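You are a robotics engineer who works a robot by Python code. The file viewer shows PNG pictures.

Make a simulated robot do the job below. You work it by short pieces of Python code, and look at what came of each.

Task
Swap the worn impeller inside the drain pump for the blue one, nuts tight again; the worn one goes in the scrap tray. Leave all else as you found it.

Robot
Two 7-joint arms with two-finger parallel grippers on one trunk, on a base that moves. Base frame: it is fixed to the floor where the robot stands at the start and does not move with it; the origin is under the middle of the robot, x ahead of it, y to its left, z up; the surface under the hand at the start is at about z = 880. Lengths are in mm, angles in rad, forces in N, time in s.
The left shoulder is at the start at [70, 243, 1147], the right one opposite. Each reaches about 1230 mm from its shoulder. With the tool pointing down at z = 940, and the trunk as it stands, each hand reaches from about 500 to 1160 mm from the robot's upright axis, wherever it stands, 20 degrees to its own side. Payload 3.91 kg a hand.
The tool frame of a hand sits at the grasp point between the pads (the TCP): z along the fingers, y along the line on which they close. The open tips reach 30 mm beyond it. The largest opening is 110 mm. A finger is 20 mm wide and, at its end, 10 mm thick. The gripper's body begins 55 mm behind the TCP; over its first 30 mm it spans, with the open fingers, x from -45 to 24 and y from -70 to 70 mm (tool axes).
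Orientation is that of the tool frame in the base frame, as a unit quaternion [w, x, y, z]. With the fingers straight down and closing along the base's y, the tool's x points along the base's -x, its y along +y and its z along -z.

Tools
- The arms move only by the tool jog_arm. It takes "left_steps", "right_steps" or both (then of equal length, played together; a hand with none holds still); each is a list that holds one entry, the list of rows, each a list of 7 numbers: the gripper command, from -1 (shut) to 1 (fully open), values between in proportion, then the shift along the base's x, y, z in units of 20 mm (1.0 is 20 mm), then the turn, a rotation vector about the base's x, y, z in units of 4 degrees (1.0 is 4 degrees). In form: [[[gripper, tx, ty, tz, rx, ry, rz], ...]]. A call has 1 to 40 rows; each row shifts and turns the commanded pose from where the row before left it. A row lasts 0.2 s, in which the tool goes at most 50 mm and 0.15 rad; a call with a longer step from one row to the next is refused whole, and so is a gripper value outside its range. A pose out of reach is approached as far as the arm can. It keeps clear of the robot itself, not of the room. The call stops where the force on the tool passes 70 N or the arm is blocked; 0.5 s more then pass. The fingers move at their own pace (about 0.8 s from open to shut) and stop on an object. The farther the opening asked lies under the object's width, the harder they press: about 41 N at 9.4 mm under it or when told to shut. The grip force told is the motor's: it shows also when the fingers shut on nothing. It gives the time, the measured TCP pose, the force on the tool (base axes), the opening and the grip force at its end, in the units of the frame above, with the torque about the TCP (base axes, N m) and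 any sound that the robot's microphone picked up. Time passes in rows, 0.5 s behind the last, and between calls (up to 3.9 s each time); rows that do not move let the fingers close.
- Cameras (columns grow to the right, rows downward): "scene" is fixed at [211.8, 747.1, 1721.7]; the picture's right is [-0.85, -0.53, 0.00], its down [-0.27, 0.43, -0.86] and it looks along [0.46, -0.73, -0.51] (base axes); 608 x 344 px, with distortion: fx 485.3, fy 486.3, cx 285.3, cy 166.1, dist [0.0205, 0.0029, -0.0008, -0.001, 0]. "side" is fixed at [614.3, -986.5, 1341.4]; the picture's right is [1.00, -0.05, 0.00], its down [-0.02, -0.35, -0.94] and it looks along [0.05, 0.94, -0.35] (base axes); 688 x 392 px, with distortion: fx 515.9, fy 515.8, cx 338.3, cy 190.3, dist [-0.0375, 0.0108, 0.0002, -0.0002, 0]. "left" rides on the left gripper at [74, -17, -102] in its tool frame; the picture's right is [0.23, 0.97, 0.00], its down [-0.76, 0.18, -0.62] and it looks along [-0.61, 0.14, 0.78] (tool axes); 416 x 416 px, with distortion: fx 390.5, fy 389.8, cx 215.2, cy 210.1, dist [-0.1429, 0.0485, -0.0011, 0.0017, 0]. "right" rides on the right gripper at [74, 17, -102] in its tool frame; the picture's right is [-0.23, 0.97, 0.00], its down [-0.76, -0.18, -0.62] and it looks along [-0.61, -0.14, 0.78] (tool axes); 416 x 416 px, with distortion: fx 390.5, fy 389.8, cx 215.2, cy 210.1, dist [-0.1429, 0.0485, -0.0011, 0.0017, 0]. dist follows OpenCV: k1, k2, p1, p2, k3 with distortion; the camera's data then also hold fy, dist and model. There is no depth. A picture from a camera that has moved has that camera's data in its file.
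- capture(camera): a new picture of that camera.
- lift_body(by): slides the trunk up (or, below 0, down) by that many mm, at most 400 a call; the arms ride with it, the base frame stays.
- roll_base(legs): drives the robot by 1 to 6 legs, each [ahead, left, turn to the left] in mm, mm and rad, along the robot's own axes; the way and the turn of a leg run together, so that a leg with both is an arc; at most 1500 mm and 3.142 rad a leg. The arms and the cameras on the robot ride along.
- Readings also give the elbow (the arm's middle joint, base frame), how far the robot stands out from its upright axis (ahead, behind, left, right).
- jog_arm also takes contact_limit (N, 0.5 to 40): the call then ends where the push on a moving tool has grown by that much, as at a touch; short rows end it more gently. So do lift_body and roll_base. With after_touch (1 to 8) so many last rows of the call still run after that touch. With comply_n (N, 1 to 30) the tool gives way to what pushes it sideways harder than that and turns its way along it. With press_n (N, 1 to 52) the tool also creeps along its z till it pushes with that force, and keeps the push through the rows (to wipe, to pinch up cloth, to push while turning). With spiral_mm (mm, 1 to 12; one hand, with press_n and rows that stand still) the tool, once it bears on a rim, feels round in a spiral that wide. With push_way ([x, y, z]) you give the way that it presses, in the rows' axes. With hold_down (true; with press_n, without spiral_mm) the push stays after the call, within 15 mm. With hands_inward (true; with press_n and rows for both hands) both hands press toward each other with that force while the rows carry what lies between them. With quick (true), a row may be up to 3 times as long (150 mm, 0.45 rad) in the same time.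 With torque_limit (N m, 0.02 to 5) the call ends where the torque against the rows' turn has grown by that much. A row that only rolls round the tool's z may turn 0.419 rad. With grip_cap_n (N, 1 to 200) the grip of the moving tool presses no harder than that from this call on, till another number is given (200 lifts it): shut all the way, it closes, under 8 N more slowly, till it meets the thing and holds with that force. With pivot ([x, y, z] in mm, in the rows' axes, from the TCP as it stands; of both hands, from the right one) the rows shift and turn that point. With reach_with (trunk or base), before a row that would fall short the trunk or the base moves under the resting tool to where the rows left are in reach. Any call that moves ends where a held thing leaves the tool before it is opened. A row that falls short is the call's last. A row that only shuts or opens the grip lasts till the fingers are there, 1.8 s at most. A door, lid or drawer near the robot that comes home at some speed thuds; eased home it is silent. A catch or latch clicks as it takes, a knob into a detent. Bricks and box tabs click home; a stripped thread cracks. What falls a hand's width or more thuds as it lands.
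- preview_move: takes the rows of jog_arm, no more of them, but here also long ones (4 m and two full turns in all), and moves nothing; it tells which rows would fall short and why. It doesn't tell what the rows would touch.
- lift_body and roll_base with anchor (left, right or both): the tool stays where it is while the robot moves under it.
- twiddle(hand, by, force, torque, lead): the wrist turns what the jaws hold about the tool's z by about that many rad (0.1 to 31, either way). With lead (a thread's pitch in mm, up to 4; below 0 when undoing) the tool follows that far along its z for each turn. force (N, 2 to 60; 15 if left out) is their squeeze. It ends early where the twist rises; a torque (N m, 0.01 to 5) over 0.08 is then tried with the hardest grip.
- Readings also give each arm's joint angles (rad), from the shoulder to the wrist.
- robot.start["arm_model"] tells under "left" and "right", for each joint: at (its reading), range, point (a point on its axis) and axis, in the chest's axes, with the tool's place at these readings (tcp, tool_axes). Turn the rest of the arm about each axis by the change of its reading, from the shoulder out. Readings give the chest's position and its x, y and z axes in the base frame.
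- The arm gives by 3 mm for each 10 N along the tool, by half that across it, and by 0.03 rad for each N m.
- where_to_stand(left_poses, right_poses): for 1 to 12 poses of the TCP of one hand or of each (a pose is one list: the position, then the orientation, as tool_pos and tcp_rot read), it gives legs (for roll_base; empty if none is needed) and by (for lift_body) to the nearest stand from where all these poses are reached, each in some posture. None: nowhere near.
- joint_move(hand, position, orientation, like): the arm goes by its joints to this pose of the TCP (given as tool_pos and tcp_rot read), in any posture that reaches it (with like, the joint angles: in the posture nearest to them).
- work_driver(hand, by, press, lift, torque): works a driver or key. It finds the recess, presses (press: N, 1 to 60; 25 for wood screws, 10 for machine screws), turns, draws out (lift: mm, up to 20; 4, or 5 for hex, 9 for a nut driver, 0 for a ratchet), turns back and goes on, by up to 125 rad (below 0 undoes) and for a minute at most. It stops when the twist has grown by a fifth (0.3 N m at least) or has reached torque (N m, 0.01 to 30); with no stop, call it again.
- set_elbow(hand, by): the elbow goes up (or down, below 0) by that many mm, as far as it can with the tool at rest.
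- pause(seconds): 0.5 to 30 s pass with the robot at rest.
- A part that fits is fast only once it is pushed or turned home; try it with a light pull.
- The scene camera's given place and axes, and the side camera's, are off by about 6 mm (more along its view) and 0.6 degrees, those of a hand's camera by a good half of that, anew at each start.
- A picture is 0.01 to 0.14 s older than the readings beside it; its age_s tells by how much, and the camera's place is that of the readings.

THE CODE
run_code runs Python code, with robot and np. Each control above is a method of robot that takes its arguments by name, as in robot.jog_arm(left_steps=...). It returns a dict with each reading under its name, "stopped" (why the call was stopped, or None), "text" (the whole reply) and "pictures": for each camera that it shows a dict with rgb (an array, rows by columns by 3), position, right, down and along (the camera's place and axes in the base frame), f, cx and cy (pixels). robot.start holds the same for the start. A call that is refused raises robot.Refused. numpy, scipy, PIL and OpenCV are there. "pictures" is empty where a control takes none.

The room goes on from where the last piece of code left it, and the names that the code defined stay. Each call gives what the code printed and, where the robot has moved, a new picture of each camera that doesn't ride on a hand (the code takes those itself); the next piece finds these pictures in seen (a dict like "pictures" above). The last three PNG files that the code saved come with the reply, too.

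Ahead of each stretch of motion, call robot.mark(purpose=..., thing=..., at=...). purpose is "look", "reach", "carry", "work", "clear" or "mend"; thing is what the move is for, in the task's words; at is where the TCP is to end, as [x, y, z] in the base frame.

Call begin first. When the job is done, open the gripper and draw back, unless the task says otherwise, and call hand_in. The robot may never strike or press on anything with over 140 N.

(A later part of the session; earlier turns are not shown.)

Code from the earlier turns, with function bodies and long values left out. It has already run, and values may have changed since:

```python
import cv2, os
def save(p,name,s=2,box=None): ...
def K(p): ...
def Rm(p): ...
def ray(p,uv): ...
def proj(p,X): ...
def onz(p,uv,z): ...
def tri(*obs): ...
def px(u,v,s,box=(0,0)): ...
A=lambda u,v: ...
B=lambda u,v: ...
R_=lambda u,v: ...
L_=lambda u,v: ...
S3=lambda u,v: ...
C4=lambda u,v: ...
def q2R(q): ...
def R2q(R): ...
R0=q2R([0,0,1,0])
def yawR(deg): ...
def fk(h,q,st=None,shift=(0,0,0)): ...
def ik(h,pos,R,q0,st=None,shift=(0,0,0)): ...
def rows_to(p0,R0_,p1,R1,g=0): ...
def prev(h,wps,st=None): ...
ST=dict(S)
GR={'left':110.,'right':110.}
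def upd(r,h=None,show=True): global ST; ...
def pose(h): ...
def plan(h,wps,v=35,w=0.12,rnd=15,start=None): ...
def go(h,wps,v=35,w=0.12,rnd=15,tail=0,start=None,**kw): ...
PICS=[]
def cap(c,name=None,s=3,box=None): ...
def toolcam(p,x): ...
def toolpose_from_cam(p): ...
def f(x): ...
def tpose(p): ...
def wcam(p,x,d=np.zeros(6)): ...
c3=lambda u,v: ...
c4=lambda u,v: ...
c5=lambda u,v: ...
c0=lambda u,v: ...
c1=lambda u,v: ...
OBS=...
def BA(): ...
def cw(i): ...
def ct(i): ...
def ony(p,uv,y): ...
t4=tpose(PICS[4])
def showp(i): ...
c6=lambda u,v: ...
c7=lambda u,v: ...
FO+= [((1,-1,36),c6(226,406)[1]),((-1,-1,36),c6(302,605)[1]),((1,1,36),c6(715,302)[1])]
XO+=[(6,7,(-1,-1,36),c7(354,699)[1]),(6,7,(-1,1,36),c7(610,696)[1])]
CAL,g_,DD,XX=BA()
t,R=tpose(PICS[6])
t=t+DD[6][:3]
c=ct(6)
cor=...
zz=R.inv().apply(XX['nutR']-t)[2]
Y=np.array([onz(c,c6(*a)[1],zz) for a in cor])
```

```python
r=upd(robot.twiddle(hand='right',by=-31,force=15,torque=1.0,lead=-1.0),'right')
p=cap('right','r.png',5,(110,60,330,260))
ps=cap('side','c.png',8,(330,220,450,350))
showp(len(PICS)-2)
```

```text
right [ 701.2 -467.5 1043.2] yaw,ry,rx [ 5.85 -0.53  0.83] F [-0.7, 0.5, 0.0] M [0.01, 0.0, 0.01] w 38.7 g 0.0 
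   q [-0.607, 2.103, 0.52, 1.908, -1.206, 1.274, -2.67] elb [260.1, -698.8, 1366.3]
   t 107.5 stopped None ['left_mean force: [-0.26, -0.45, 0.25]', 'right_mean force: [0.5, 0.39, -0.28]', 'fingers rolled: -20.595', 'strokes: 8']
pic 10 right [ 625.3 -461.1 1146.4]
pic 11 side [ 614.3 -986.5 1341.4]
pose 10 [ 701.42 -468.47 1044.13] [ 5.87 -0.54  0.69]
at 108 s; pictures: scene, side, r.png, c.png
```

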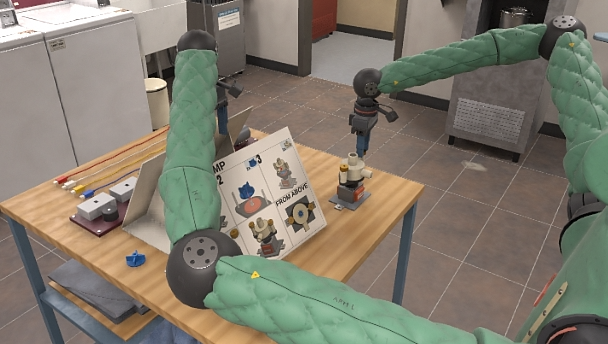

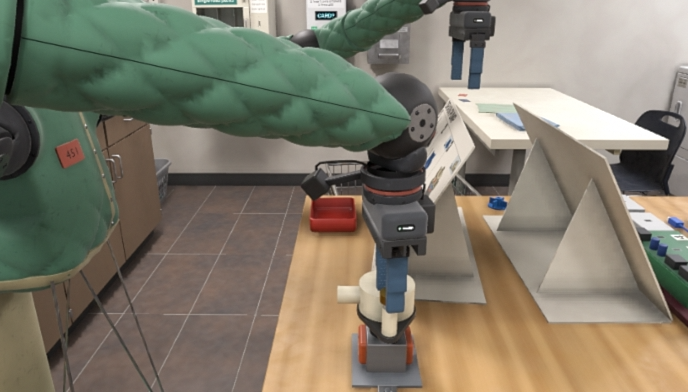

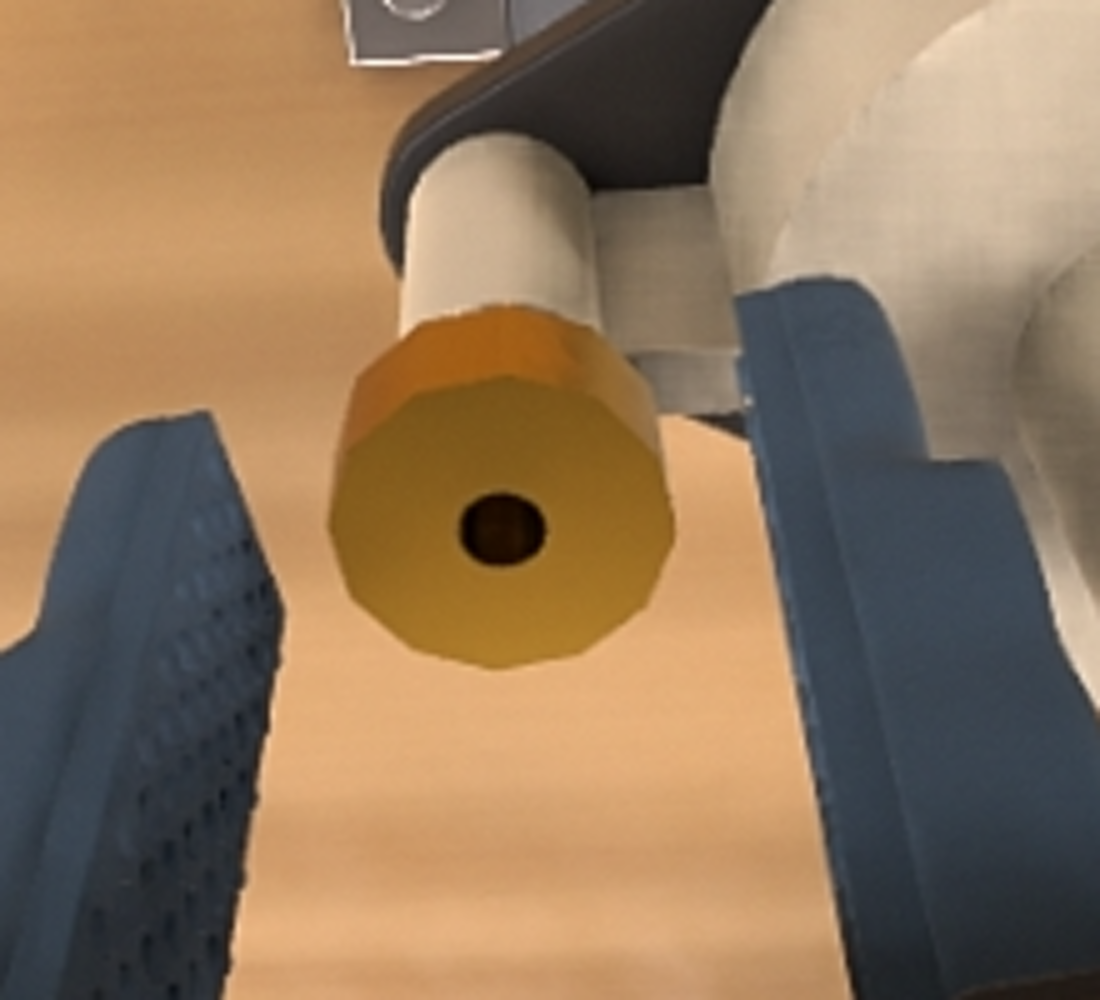

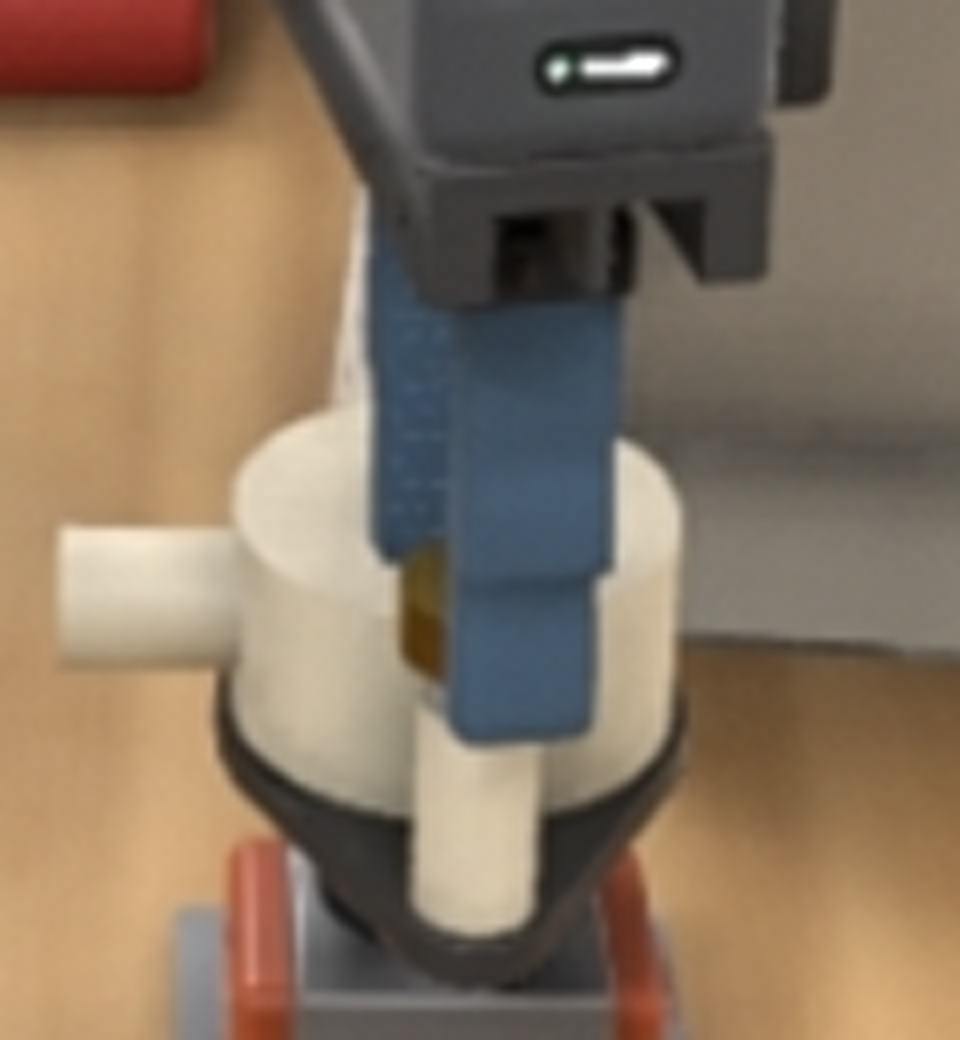

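```python
print(r['text'][-400:])
r=upd(robot.twiddle(hand='right',by=-20,force=15,torque=1.0,lead=-1.0),'right')
p=cap('right','r.png',5,(110,60,330,260))
ps=cap('side','c.png',8,(330,220,450,350))
showp(len(PICS)-2)
```

```text
force: 0.0
right_joint angles: [-0.607, 2.103, 0.52, 1.908, -1.206, 1.274, -2.67]
right_elbow: [260.1, -698.8, 1366.3]
trunk travel left (down, up): [-591.0, 349.0]
robot x, y, heading: [-1.2, -0.8, 0.0]
stands out: [970.0, 270.0, 439.0, 803.0]
chest position: [10.6, -4.9, 1145.5]
chest axes: [[1.0, -0.0001, -0.01], [0.0001, 1.0, 0.0035], [0.01, -0.0035, 0.9999]]
fingers rolled: -20.595
strokes: 8
right [ 702.8 -468.  1047.3] yaw,ry,rx [ 5.96 -0.65  0.72] F [0.0, -1.0, 0.6] M [0.02, 0.0, 0.02] w 24.9 g 12.6 
   q [-0.602, 2.105, 0.522, 1.904, -1.203, 1.278, -2.674] elb [260.7, -702.3, 1368.4]
   t 120.7 stopped it has come off its thread and is still held ['fingers rolled: -3.142', 'strokes: 2', 'stopped: it has come off its thread and is still held']
pic 12 right [ 626.9 -459.  1149.4]
pic 13 side [ 614.3 -986.5 1341.4]
pose 12 [ 703.18 -467.59 1047.79] [ 5.97 -0.69  0.65]
at 121 s; pictures: scene, side, r.png, c.png
```

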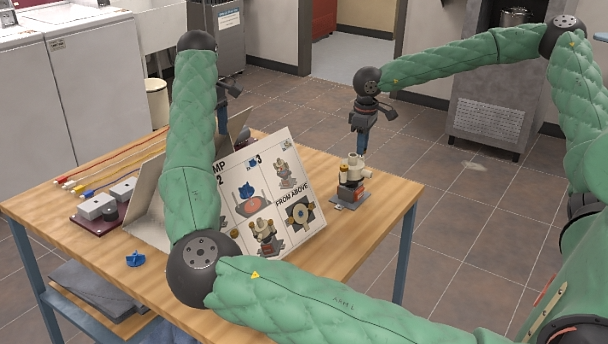

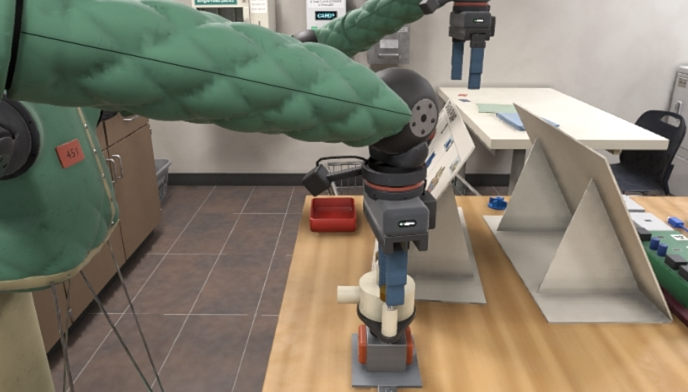

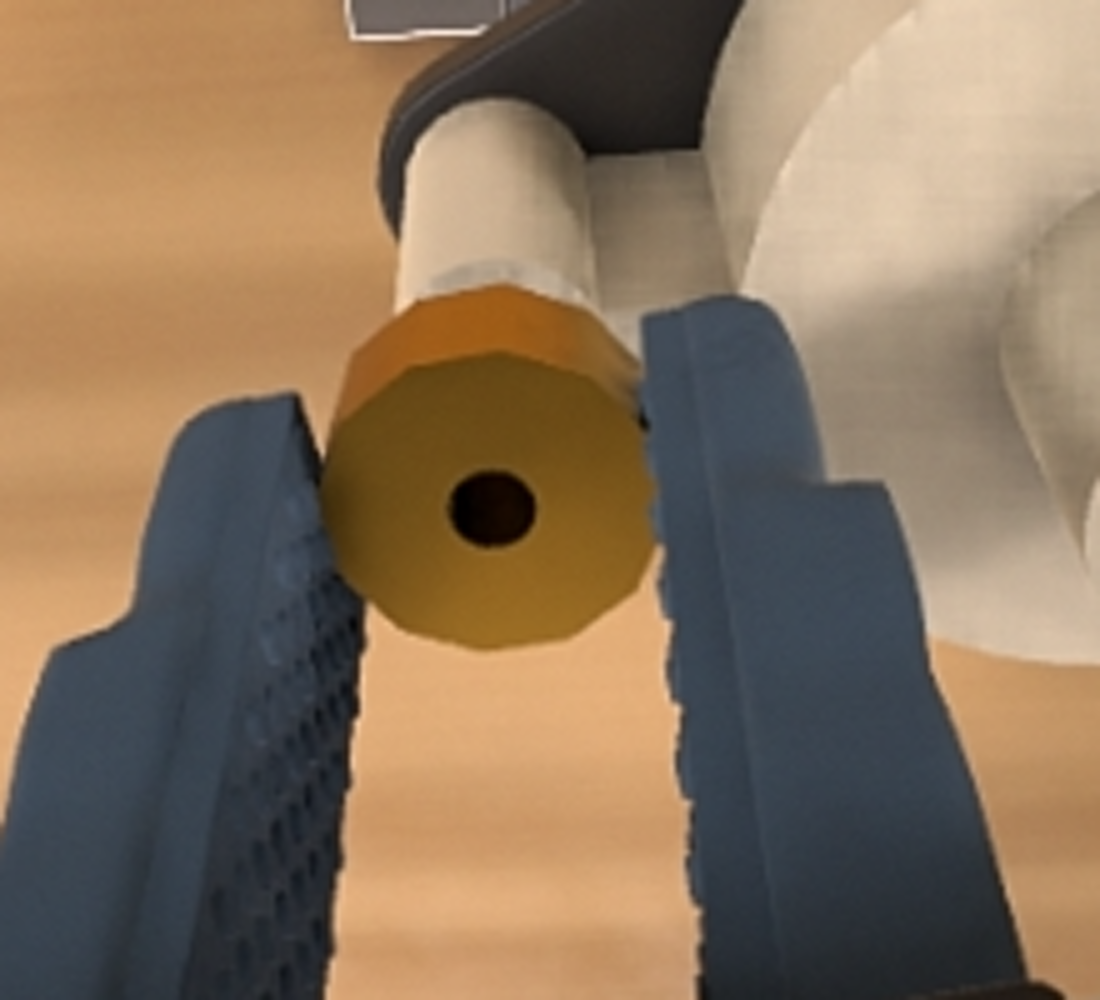

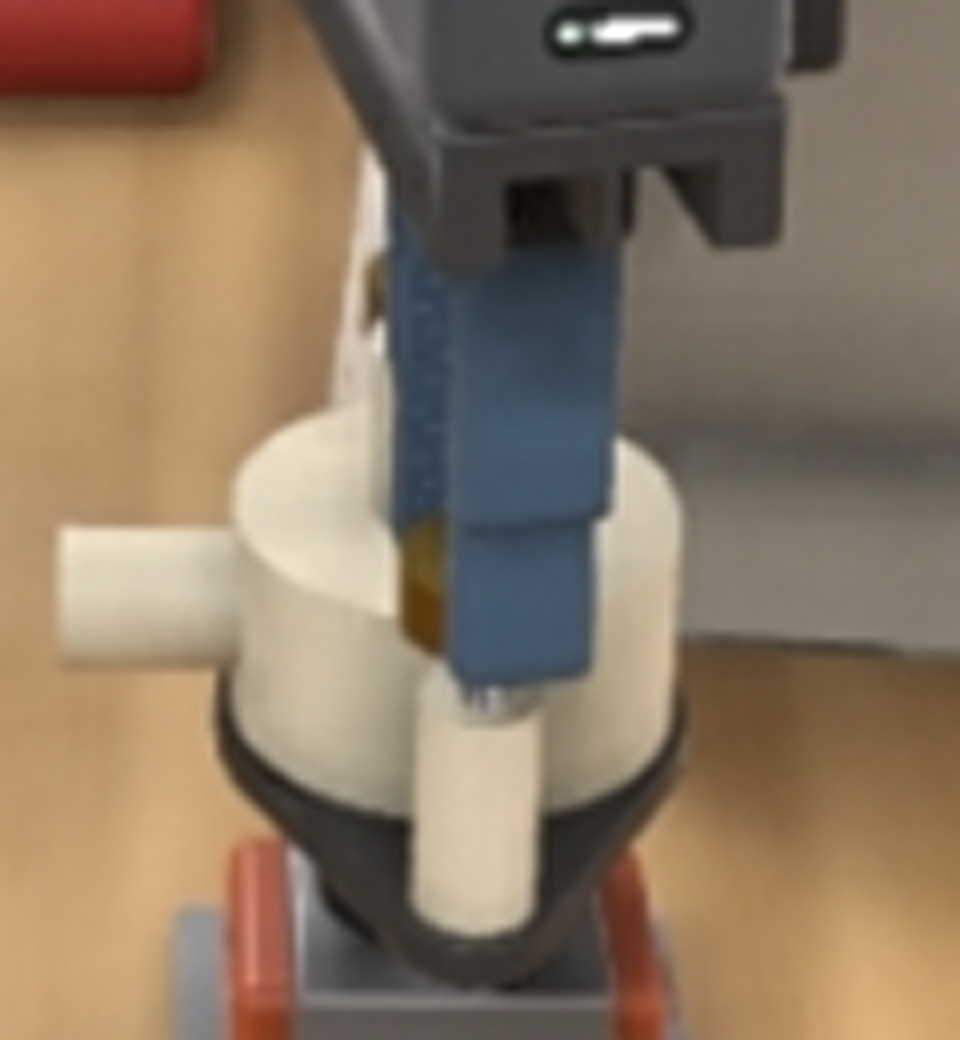

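```python
GR['right']=20
robot.mark(purpose='carry',thing='near nut to the table',at=[820,-510,912])
t,R=tpose(PICS[12])
r=go('right',[(t+[0,0,28],R),([790,-505,1045],yawR(-65)),([820,-510,965],yawR(-92)),([820,-510,919],yawR(-92))],v=30,w=0.14,rnd=10,start=(t,R))
r=upd(robot.jog_arm(right_steps=[[[20/55-1,0,0,-0.1,0,0,0]]*7],contact_limit=3),'right')
p=cap('right','r.png',5,(110,60,330,260));showp(len(PICS)-1)
```

```text
right [ 818.4 -510.6  917.2] yaw,ry,rx [-91.78   0.16  -0.16] F [-0.1, 1.0, -0.7] M [0.02, -0.03, -0.01] w 24.3 g 19.5 
   q [-0.855, 2.37, 0.356, 1.585, -0.991, 0.976, -1.216] elb [392.3, -609.4, 1375.3]
   t 124.9 stopped None ["right joints allow a turn about the tool's z of: [4.363, -1.92]"]
right [ 818.5 -509.6  916.5] yaw,ry,rx [-91.78   0.16  -0.16] F [-0.6, -0.4, 1.2] M [0.04, 0.04, 0.01] w 24.3 g 20.0 
   q [-0.859, 2.372, 0.356, 1.585, -0.991, 0.974, -1.216] elb [393.8, -609.4, 1377.9]
   t 126.0 stopped stopped in row 3 (right hand): the force on the tool changed by as much as was asked; the commanded pose now lies on the row's line, as far along as the tool got ["right joints allow a turn about the tool's z of: [4.363, -1.92]", "stopped in row 3 (right hand): the force on the tool changed by as much as was asked; the commanded pose now lies on the row's line, as far along as the tool got"]
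pic 14 right [ 839.7 -437.4 1020.8]
pose 14 [ 819.17 -510.3   917.77] [-91.81   0.22  -0.13]
at 126 s; pictures: scene, side, r.png
```

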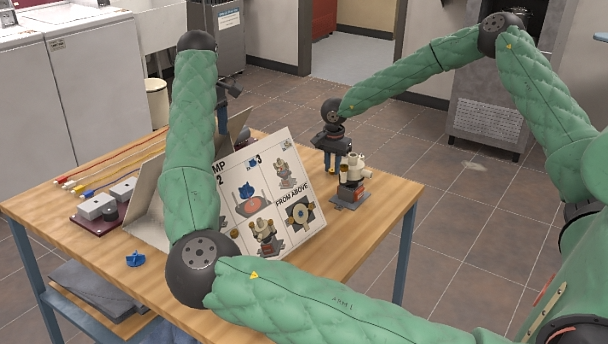

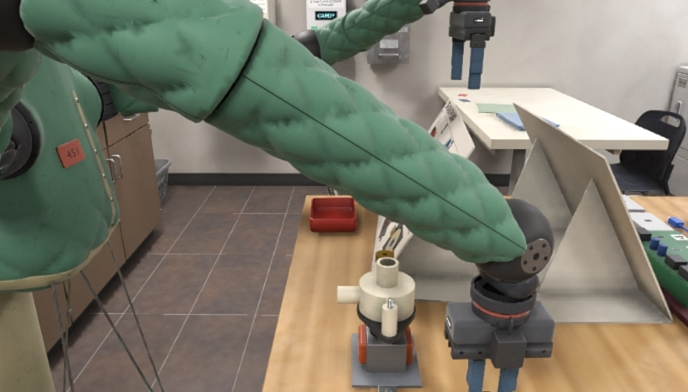

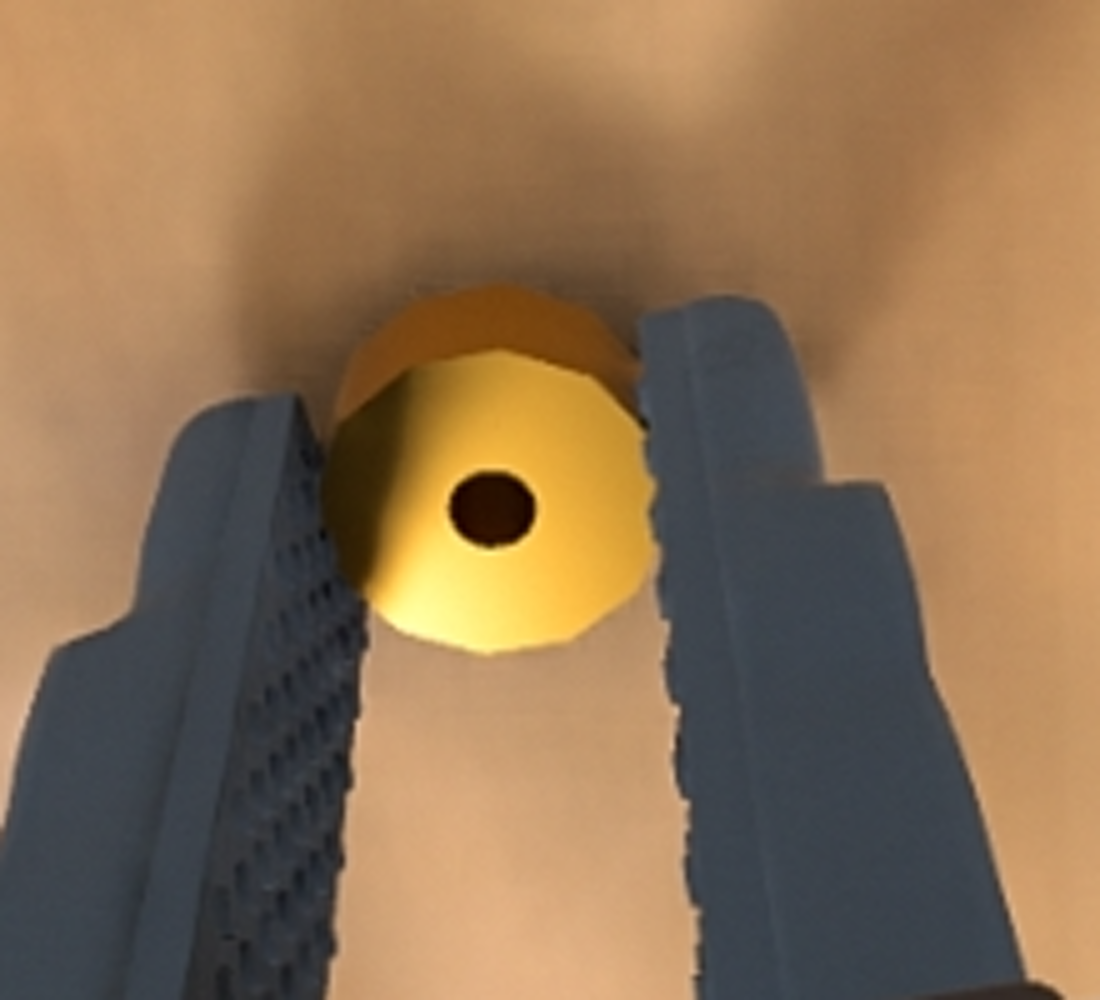

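```python
r=upd(robot.pause(seconds=0.5),'right')
print(ST['chest position'],ST['trunk travel left (down, up)'])
c=ct(14)
c14=lambda u,v:(14,px(u,v,5,(110,60)))
cor=[(501,349),(590,373),(650,432),(665,510),(642,586),(573,638),(485,654),(398,631),(337,574),(320,499),(343,423),(411,368)]
for zz in (19.8,21,22):
    Y=np.array([onz(c,c14(*a)[1],zz) for a in cor]);print(Y.mean(0),np.linalg.norm(Y-Y.mean(0),axis=1).mean())
```

```text
right [ 818.5 -509.6  916.5] yaw,ry,rx [-91.78   0.16  -0.16] F [0.0, 0.0, 0.8] M [0.0, 0.02, 0.01] w 24.3 g 20.4 
   q [-0.859, 2.372, 0.356, 1.585, -0.991, 0.974, -1.216] elb [393.8, -609.4, 1377.9]
   t 126.5 stopped None ['left_mean force: [0.03, -0.01, 0.21]', 'right_mean force: [-0.38, -0.19, 0.96]']
[13.3, -3.4, 1145.6] [-591.0, 349.0]
[ 2.13  0.28 19.8 ] 12.821634360306577
[ 1.43  0.09 21.  ] 12.948164489899169
[ 0.84 -0.07 22.  ] 13.05360626455966
at 127 s; pictures: scene, side
```

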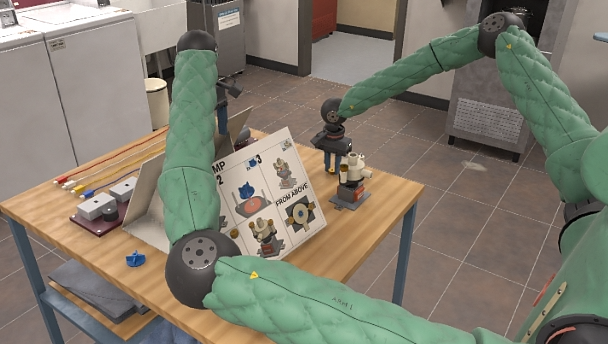

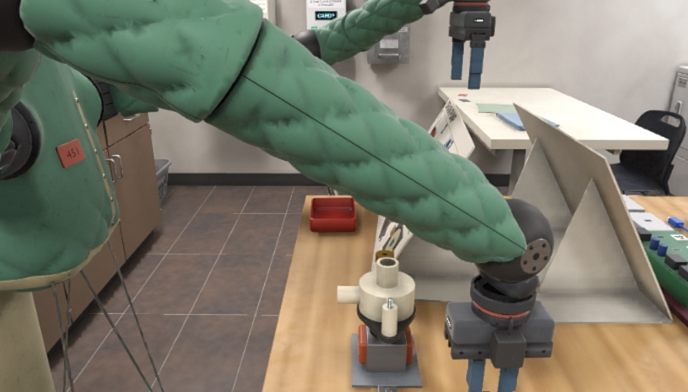

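```python
t,R=tpose(PICS[14]);N1=t+R.apply([0.5,-0.1,22.5]);print('nut1',N1)
def grip(h,w,n=1,**kw):
    r=robot.jog_arm(**{h+'_steps':[[[max(-1,w/55-1),0,0,0,0,0,0]]*n]},**kw);GR[h]=w;return upd(r,h)
robot.mark(purpose='clear',thing='near nut, set down',at=[819,-510,960])
grip('right',38)
robot.mark(purpose='reach',thing='far nut of the drain pump',at=[710,-355,1038])
r=go('right',[([819,-510,1000],yawR(-92),40),([790,-465,1085],),([710,-355,1085],),([710,-355,1065],)],v=35,rnd=14,start=(t,R))
p=cap('right','r.png',3);showp(len(PICS)-1)
ps=cap('side','c.png',8,(330,200,450,350))
```

```text
nut1 [ 819.   -509.85  895.27]
right [ 818.6 -509.3  916.1] yaw,ry,rx [-91.78   0.24  -0.08] F [-0.1, -1.5, -0.7] M [-0.02, 0.0, 0.01] w 37.5 g 0.0 
   q [-0.859, 2.372, 0.356, 1.585, -0.99, 0.976, -1.218] elb [393.8, -609.4, 1377.9]
   t 127.4 stopped None ['left_mean force: [-0.12, 0.03, -0.09]', 'right_mean force: [-0.04, -0.29, 0.25]', "right joints allow a turn about the tool's z of: [4.363, -1.92]"]
right [ 710.2 -356.2 1064.1] yaw,ry,rx [-92.11   0.08  -0.08] F [-1.4, 0.6, 1.0] M [-0.02, -0.01, -0.01] w 40.3 g 0.1 
   q [-0.59, 2.351, 0.487, 1.948, -1.044, 1.136, -0.859] elb [315.6, -616.3, 1451.5]
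   t 130.4 stopped None ["right joints allow a turn about the tool's z of: [4.014, -2.269]"]
pic 15 right [ 729.5 -282.4 1168.2]
pose 15 [ 709.91 -355.9  1065.13] [-92.04   0.14   0.01]
pic 16 side [ 614.3 -986.5 1341.4]
at 130 s; pictures: scene, side, r.png, c.png
```

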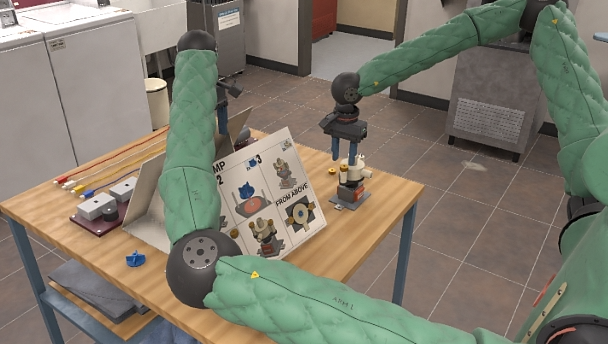

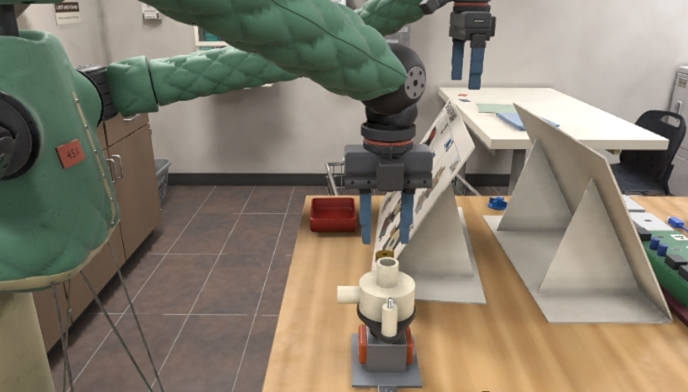

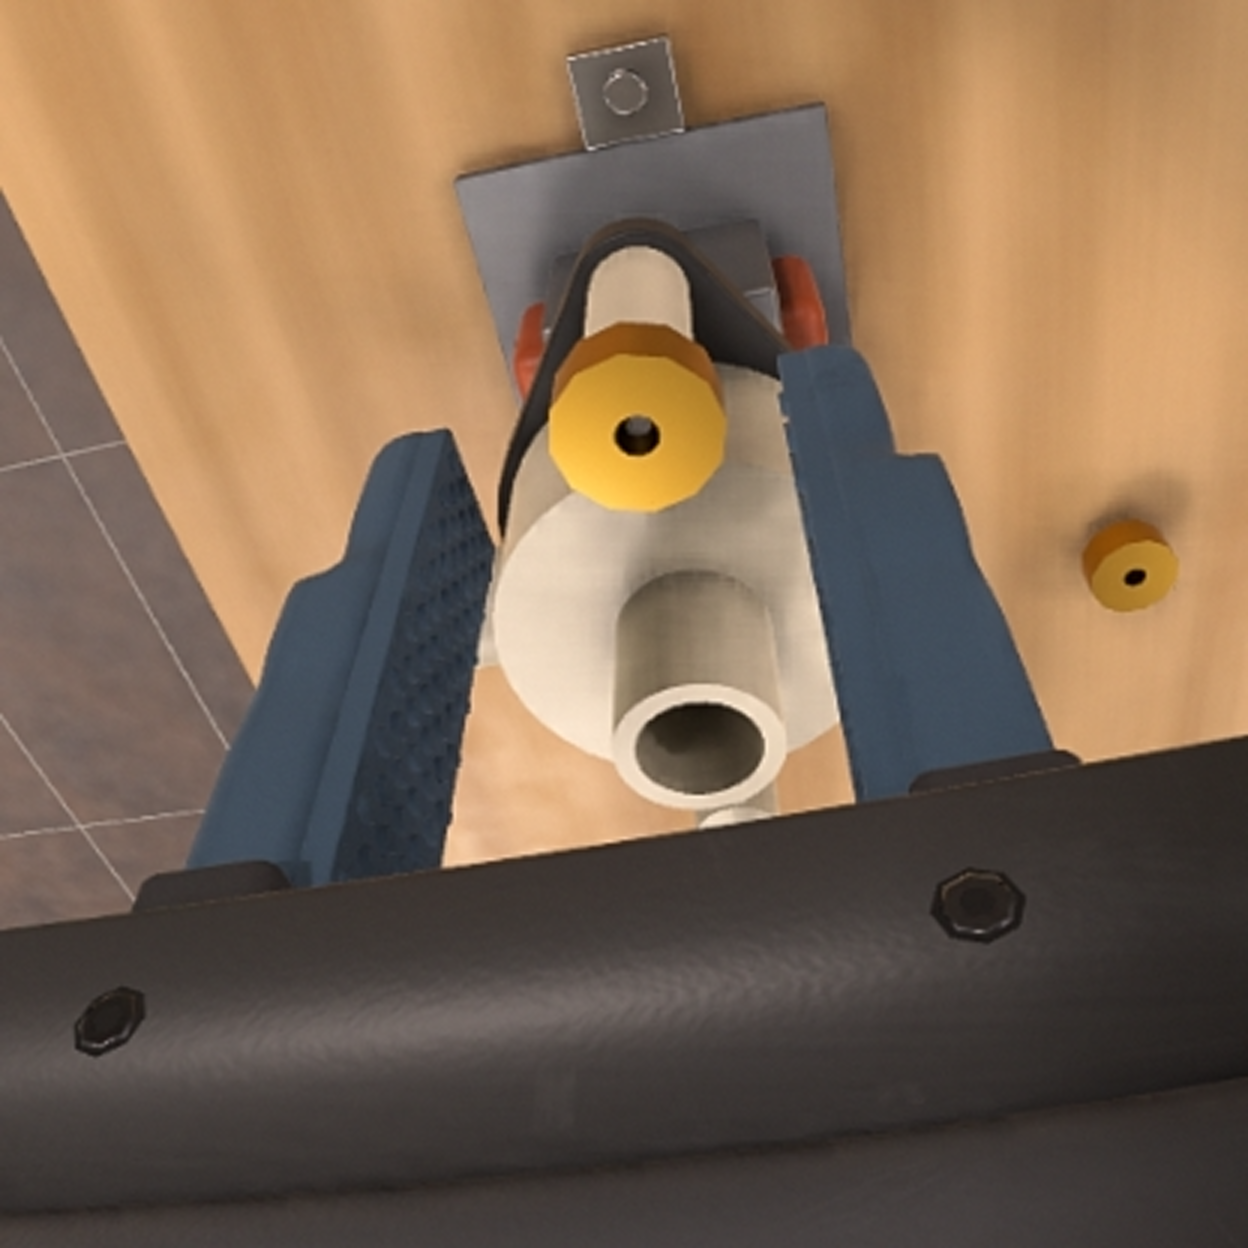

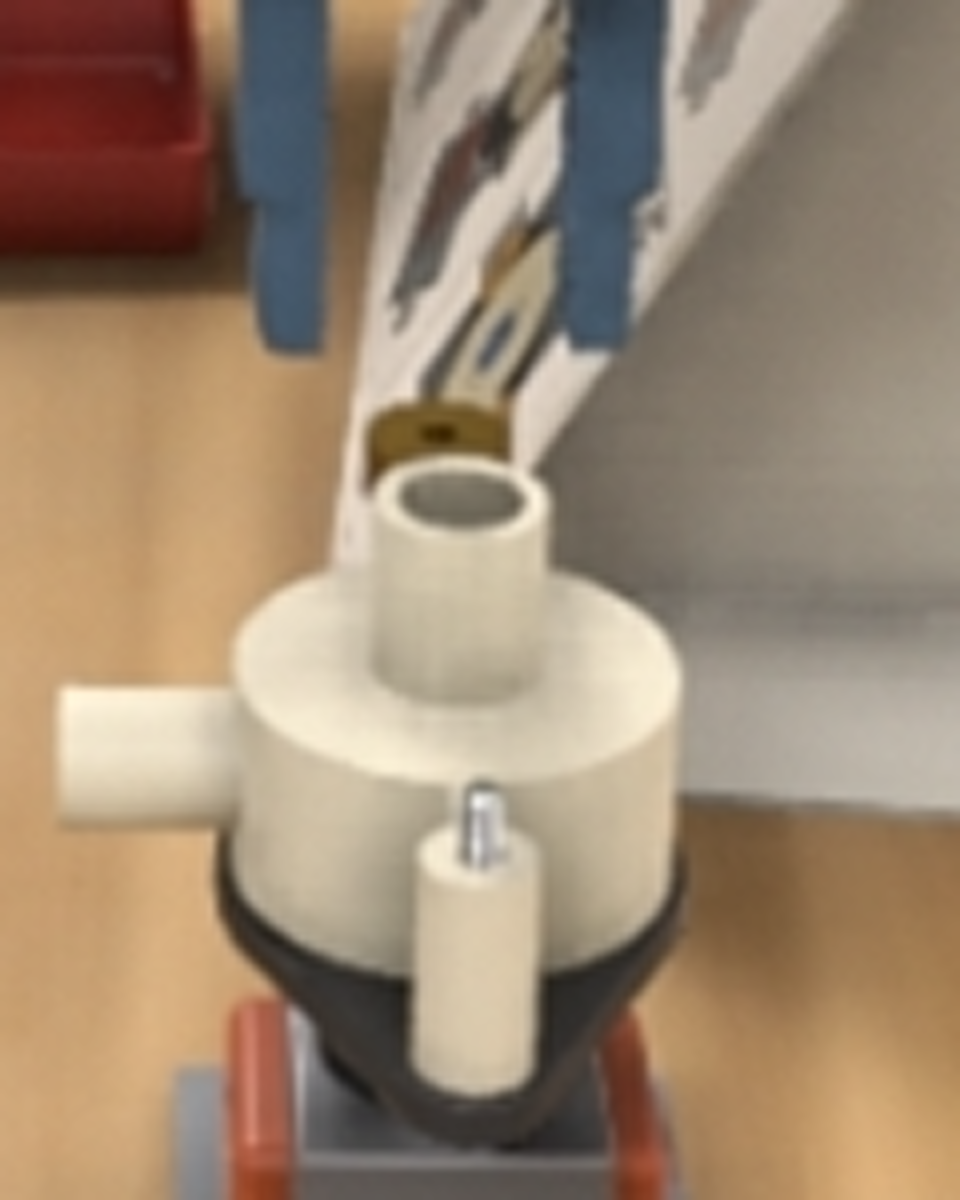

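```python
f3=lambda i,u,v:(i,px(u,v,3))
OBS['nutL'].append(f3(15,637,435));OBS['inlet'].append(f3(15,700,747))
OBS['pl-+']=[f3(15,456,181),c0(1080,662)];OBS['pl++']=[f3(15,825,105),c0(902,598)]
CAL,g_,DD,XX=BA()
print('nut1 seen',onz(cw(15),px(1135,577,3),895.3))
```

```text
right [-0.33  2.54  0.43] [-0.02 -0.04  0.14]
left [-0.  0. -0.] [ 0. -0.  0.]
side [ 1.43 -4.51  3.33] [0.05 0.28 0.07]
scene [-1.4   0.46  1.53] [-0.12 -0.44 -0.31]
g [9.54 0.85] res [ 0.08 -0.08 -0.37 -0.24  0.51  0.29 -0.29 -0.56  0.11  0.21 -0.1   0.15  0.51 -0.8   0.04 -0.13 -0.21  0.28 -0.22 -0.3   0.5   0.65  0.03 -0.14
  0.18 -0.21  0.29  0.14  0.39 -0.55  0.43 -0.01 -0.74  0.05 -0.2   0.1   0.05 -0.42  0.2   0.98  0.01  0.02  0.07  0.02 -0.08  0.1  -0.5   0.17
 -0.15  0.13 -0.87  0.03 -0.98 -0.54 -0.22 -0.4  -0.1  -0.   -0.15 -0.64  1.13  0.16  0.55  0.14 -0.5   0.39  0.3   0.25 -0.3   1.01  0.43 -0.38
 -0.34  0.21  0.54 -1.1  -0.15  0.55  0.11  0.41]
nutR [ 701.98 -467.13 1017.8 ] +- [0.4  0.45 0.61]
nutL [ 709.06 -361.95 1018.02] +- [0.52 0.66 0.96]
inlet [ 705.81 -411.34 1032.12] +- [0.49 0.54 0.63]
pl-- [ 657.53 -462.64  883.68] +- [0.75 0.82 1.3 ]
pl+- [ 746.46 -468.64  883.6 ] +- [0.71 0.74 1.44]
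outlet [ 641.92 -406.88  984.68] +- [0.65 0.66 0.96]
tab [ 533.92 -602.61  878.15] +- [0.98 1.82 3.67]
pl-+ [ 665.04 -354.2   884.97] +- [0.88 1.04 2.25]
pl++ [ 753.74 -360.82  882.3 ] +- [0.84 1.23 2.85]
3 [ 563.22 -480.61 1144.63] [ 0.12 -0.21  0.03]
4 [ 700.83 -468.25 1087.83] [-0.19  0.18 -0.61]
6 [ 700.97 -467.06 1037.56] [ 0.15 -0.07  0.73]
15 [ 709.83 -355.77 1064.93] [-0.08  0.14 -0.2 ]
nut1 seen [ 817.71 -509.76  895.3 ]
at 130 s; pictures: none, as the robot has not moved
```

```python
t,R=tpose(PICS[15]);t=t+DD[15][:3]
robot.mark(purpose='reach',thing='far nut of the drain pump',at=[709,-362,1038])
r=go('right',[([709.1,-361.9,1039],yawR(-92),36)],v=12,start=(t,R))
p=cap('right','r.png',5,(110,60,330,260));showp(len(PICS)-1)
def hole(i,guess=(210,165),rad=22):
    im=PICS[i]['rgb'].astype(float);u,v=map(int,guess)
    sub=im[v-rad:v+rad,u-rad:u+rad];y=(sub[...,0]+sub[...,1])/2-sub[...,2]
    m=(y<0.5*np.percentile(y,35)).astype(np.uint8)
    n,lab,st,ce=cv2.connectedComponentsWithStats(m);k=1+np.argmax(st[1:,4])
    x,y0,w,h,a=st[k];return (ce[k][0]+u-rad,ce[k][1]+v-rad),(w,h,a)
uv,inf=hole(len(PICS)-1);print(uv,inf,hole(6),c6(509,530))
t,R=tpose(PICS[-1]);print(onz(ct(len(PICS)-1),uv,t[2]-1017.9))
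```

```text
right [ 709.  -360.9 1038.7] yaw,ry,rx [-92.11   0.08   0.08] F [0.1, -0.1, 0.7] M [0.02, 0.02, -0.01] w 37.5 g 0.1 
   q [-0.616, 2.344, 0.469, 1.955, -1.072, 1.101, -0.855] elb [321.9, -617.3, 1443.5]
   t 131.8 stopped None ["right joints allow a turn about the tool's z of: [4.014, -2.269]"]
pic 17 right [ 729.9 -288.4 1141.8]
pose 17 [ 709.59 -361.27 1039.22] [-92.05   0.08   0.08]
(np.float64(208.86033519553072), np.float64(164.78212290502793)) (np.int32(17), np.int32(14), np.int32(179)) ((np.float64(211.0742857142857), np.float64(165.38857142857142)), (np.int32(17), np.int32(14), np.int32(175))) (6, (211.4, 165.6))
[-0.39 -0.08 21.32]
at 132 s; pictures: scene, side, r.png
```

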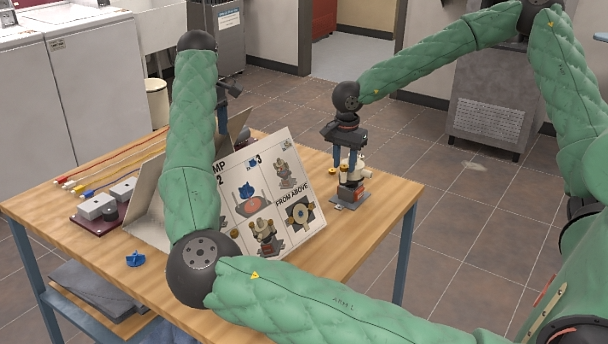

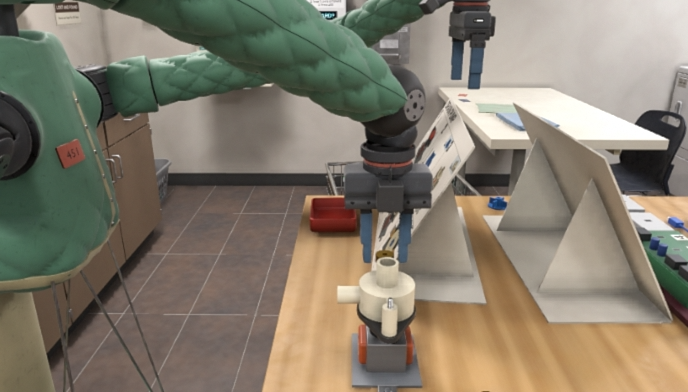

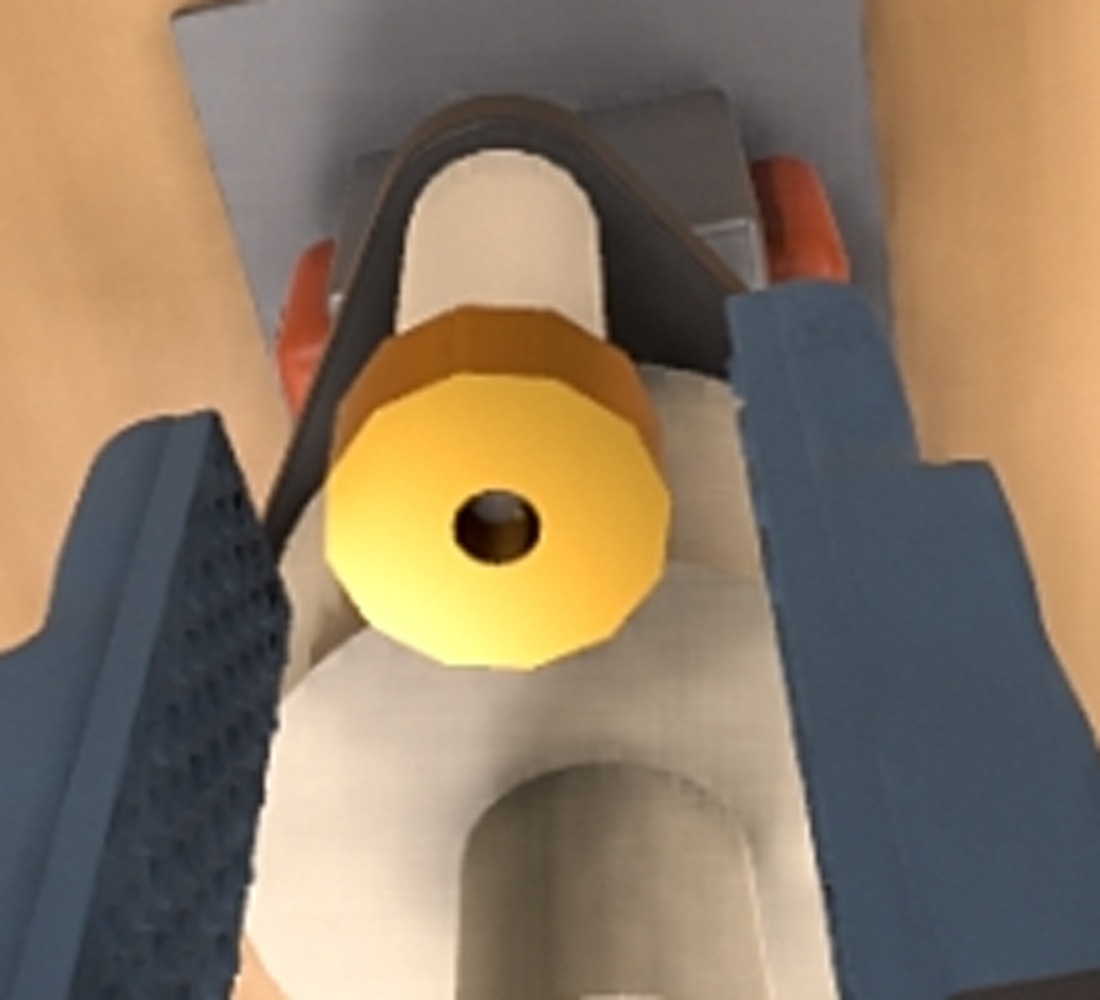

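```python
robot.mark(purpose='work',thing='far nut: unscrew',at=[709,-362,1048])
r=upd(robot.twiddle(hand='right',by=-31,force=15,torque=1.0,lead=-1.0),'right')
p=cap('right','r.png',5,(110,60,330,260));showp(len(PICS)-1)
ps=cap('side','c.png',8,(330,200,450,350))
```

```text
right [ 710.  -359.6 1041.8] yaw,ry,rx [19.34 -0.17  0.38] F [0.0, 0.0, 0.5] M [0.01, 0.02, 0.03] w 39.7 g 0.0 
   q [-0.735, 2.217, 0.677, 1.955, -1.19, 1.246, -2.728] elb [321.2, -662.3, 1381.2]
   t 190.5 stopped None ['left_mean force: [-0.22, 0.07, 0.49]', 'right_mean force: [0.31, -0.39, -1.18]', 'fingers rolled: -20.769', 'strokes: 8']
pic 18 right [ 633.5 -370.2 1145. ]
pose 18 [ 709.72 -360.29 1042.61] [19.35 -0.22  0.4 ]
pic 19 side [ 614.3 -986.5 1341.4]
at 190 s; pictures: scene, side, r.png, c.png
```

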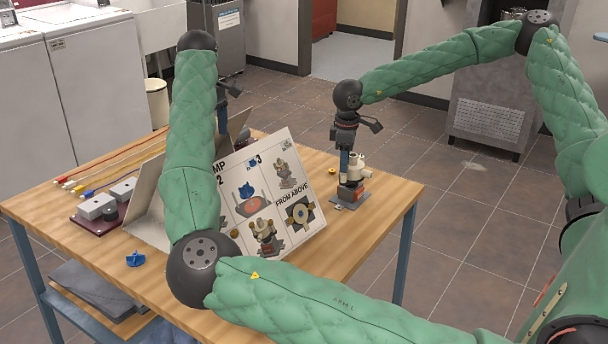

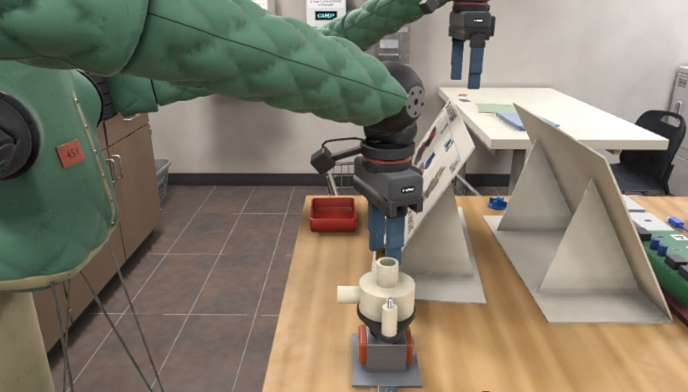

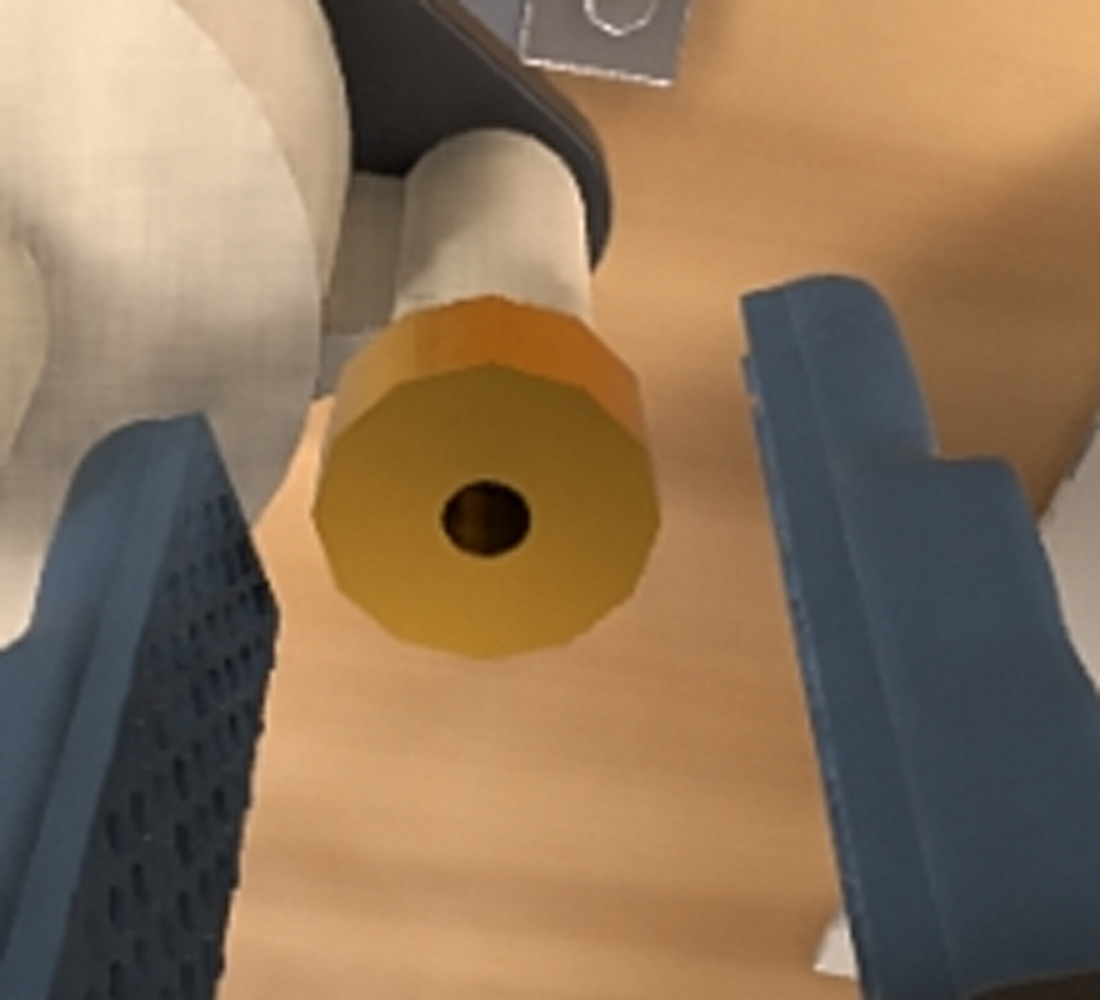

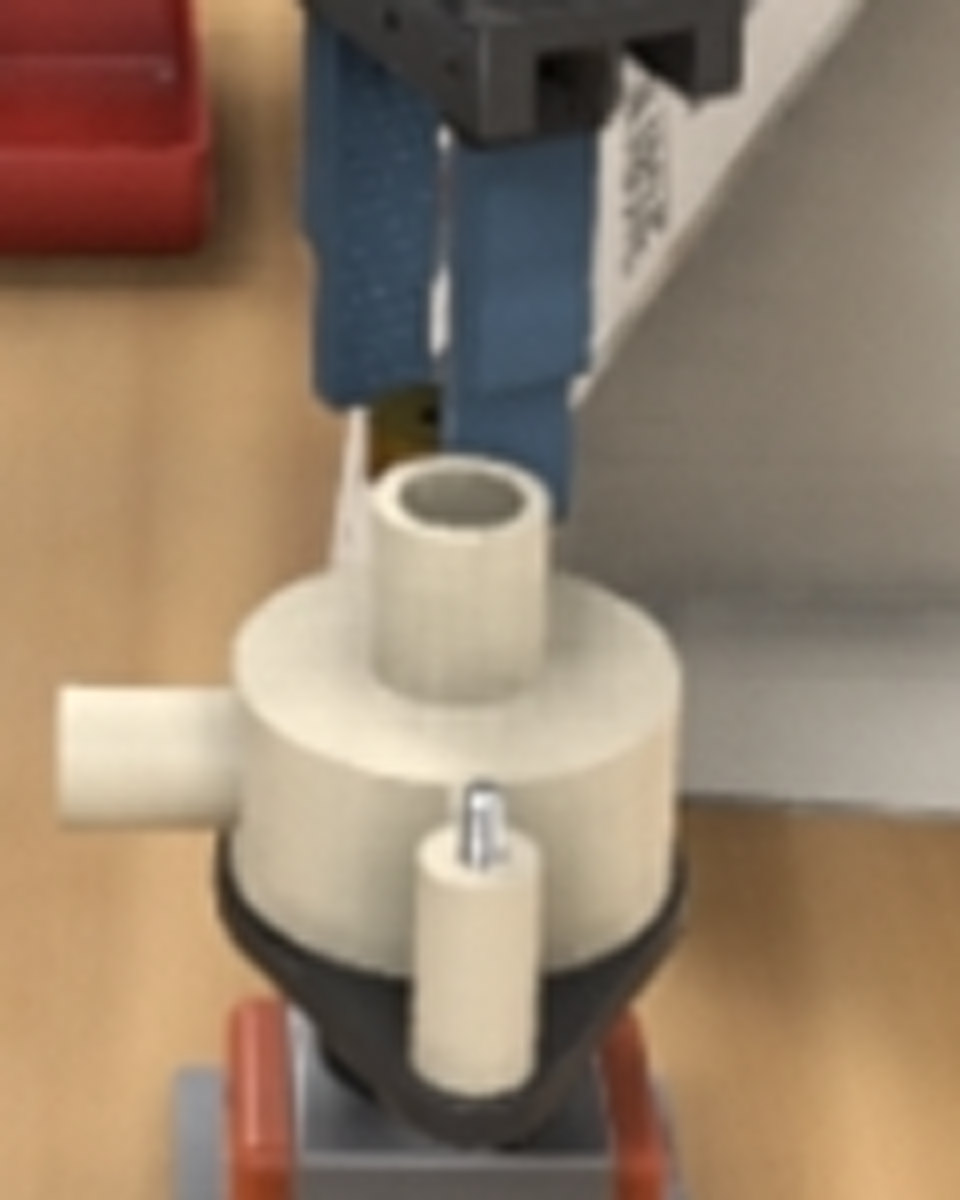

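```python
r=upd(robot.twiddle(hand='right',by=-25,force=15,torque=1.0,lead=-1.0),'right')
p=cap('right','r.png',5,(110,60,330,260));showp(len(PICS)-1)
ps=cap('side','c.png',8,(330,200,450,350))
```

```text
right [ 709.9 -360.2 1048. ] yaw,ry,rx [9.76 0.05 0.57] F [1.1, -0.9, -0.6] M [-0.06, -0.02, 0.04] w 24.6 g 11.3 
   q [-0.728, 2.217, 0.681, 1.951, -1.18, 1.255, -2.566] elb [319.2, -660.7, 1383.5]
   t 211.6 stopped it has come off its thread and is still held ['fingers rolled: -6.109', 'strokes: 3', 'stopped: it has come off its thread and is still held']
pic 20 right [ 633.9 -358.3 1150.9]
pose 20 [ 709.8  -360.69 1048.42] [9.82 0.03 0.61]
pic 21 side [ 614.3 -986.5 1341.4]
at 212 s; pictures: scene, side, r.png, c.png
```

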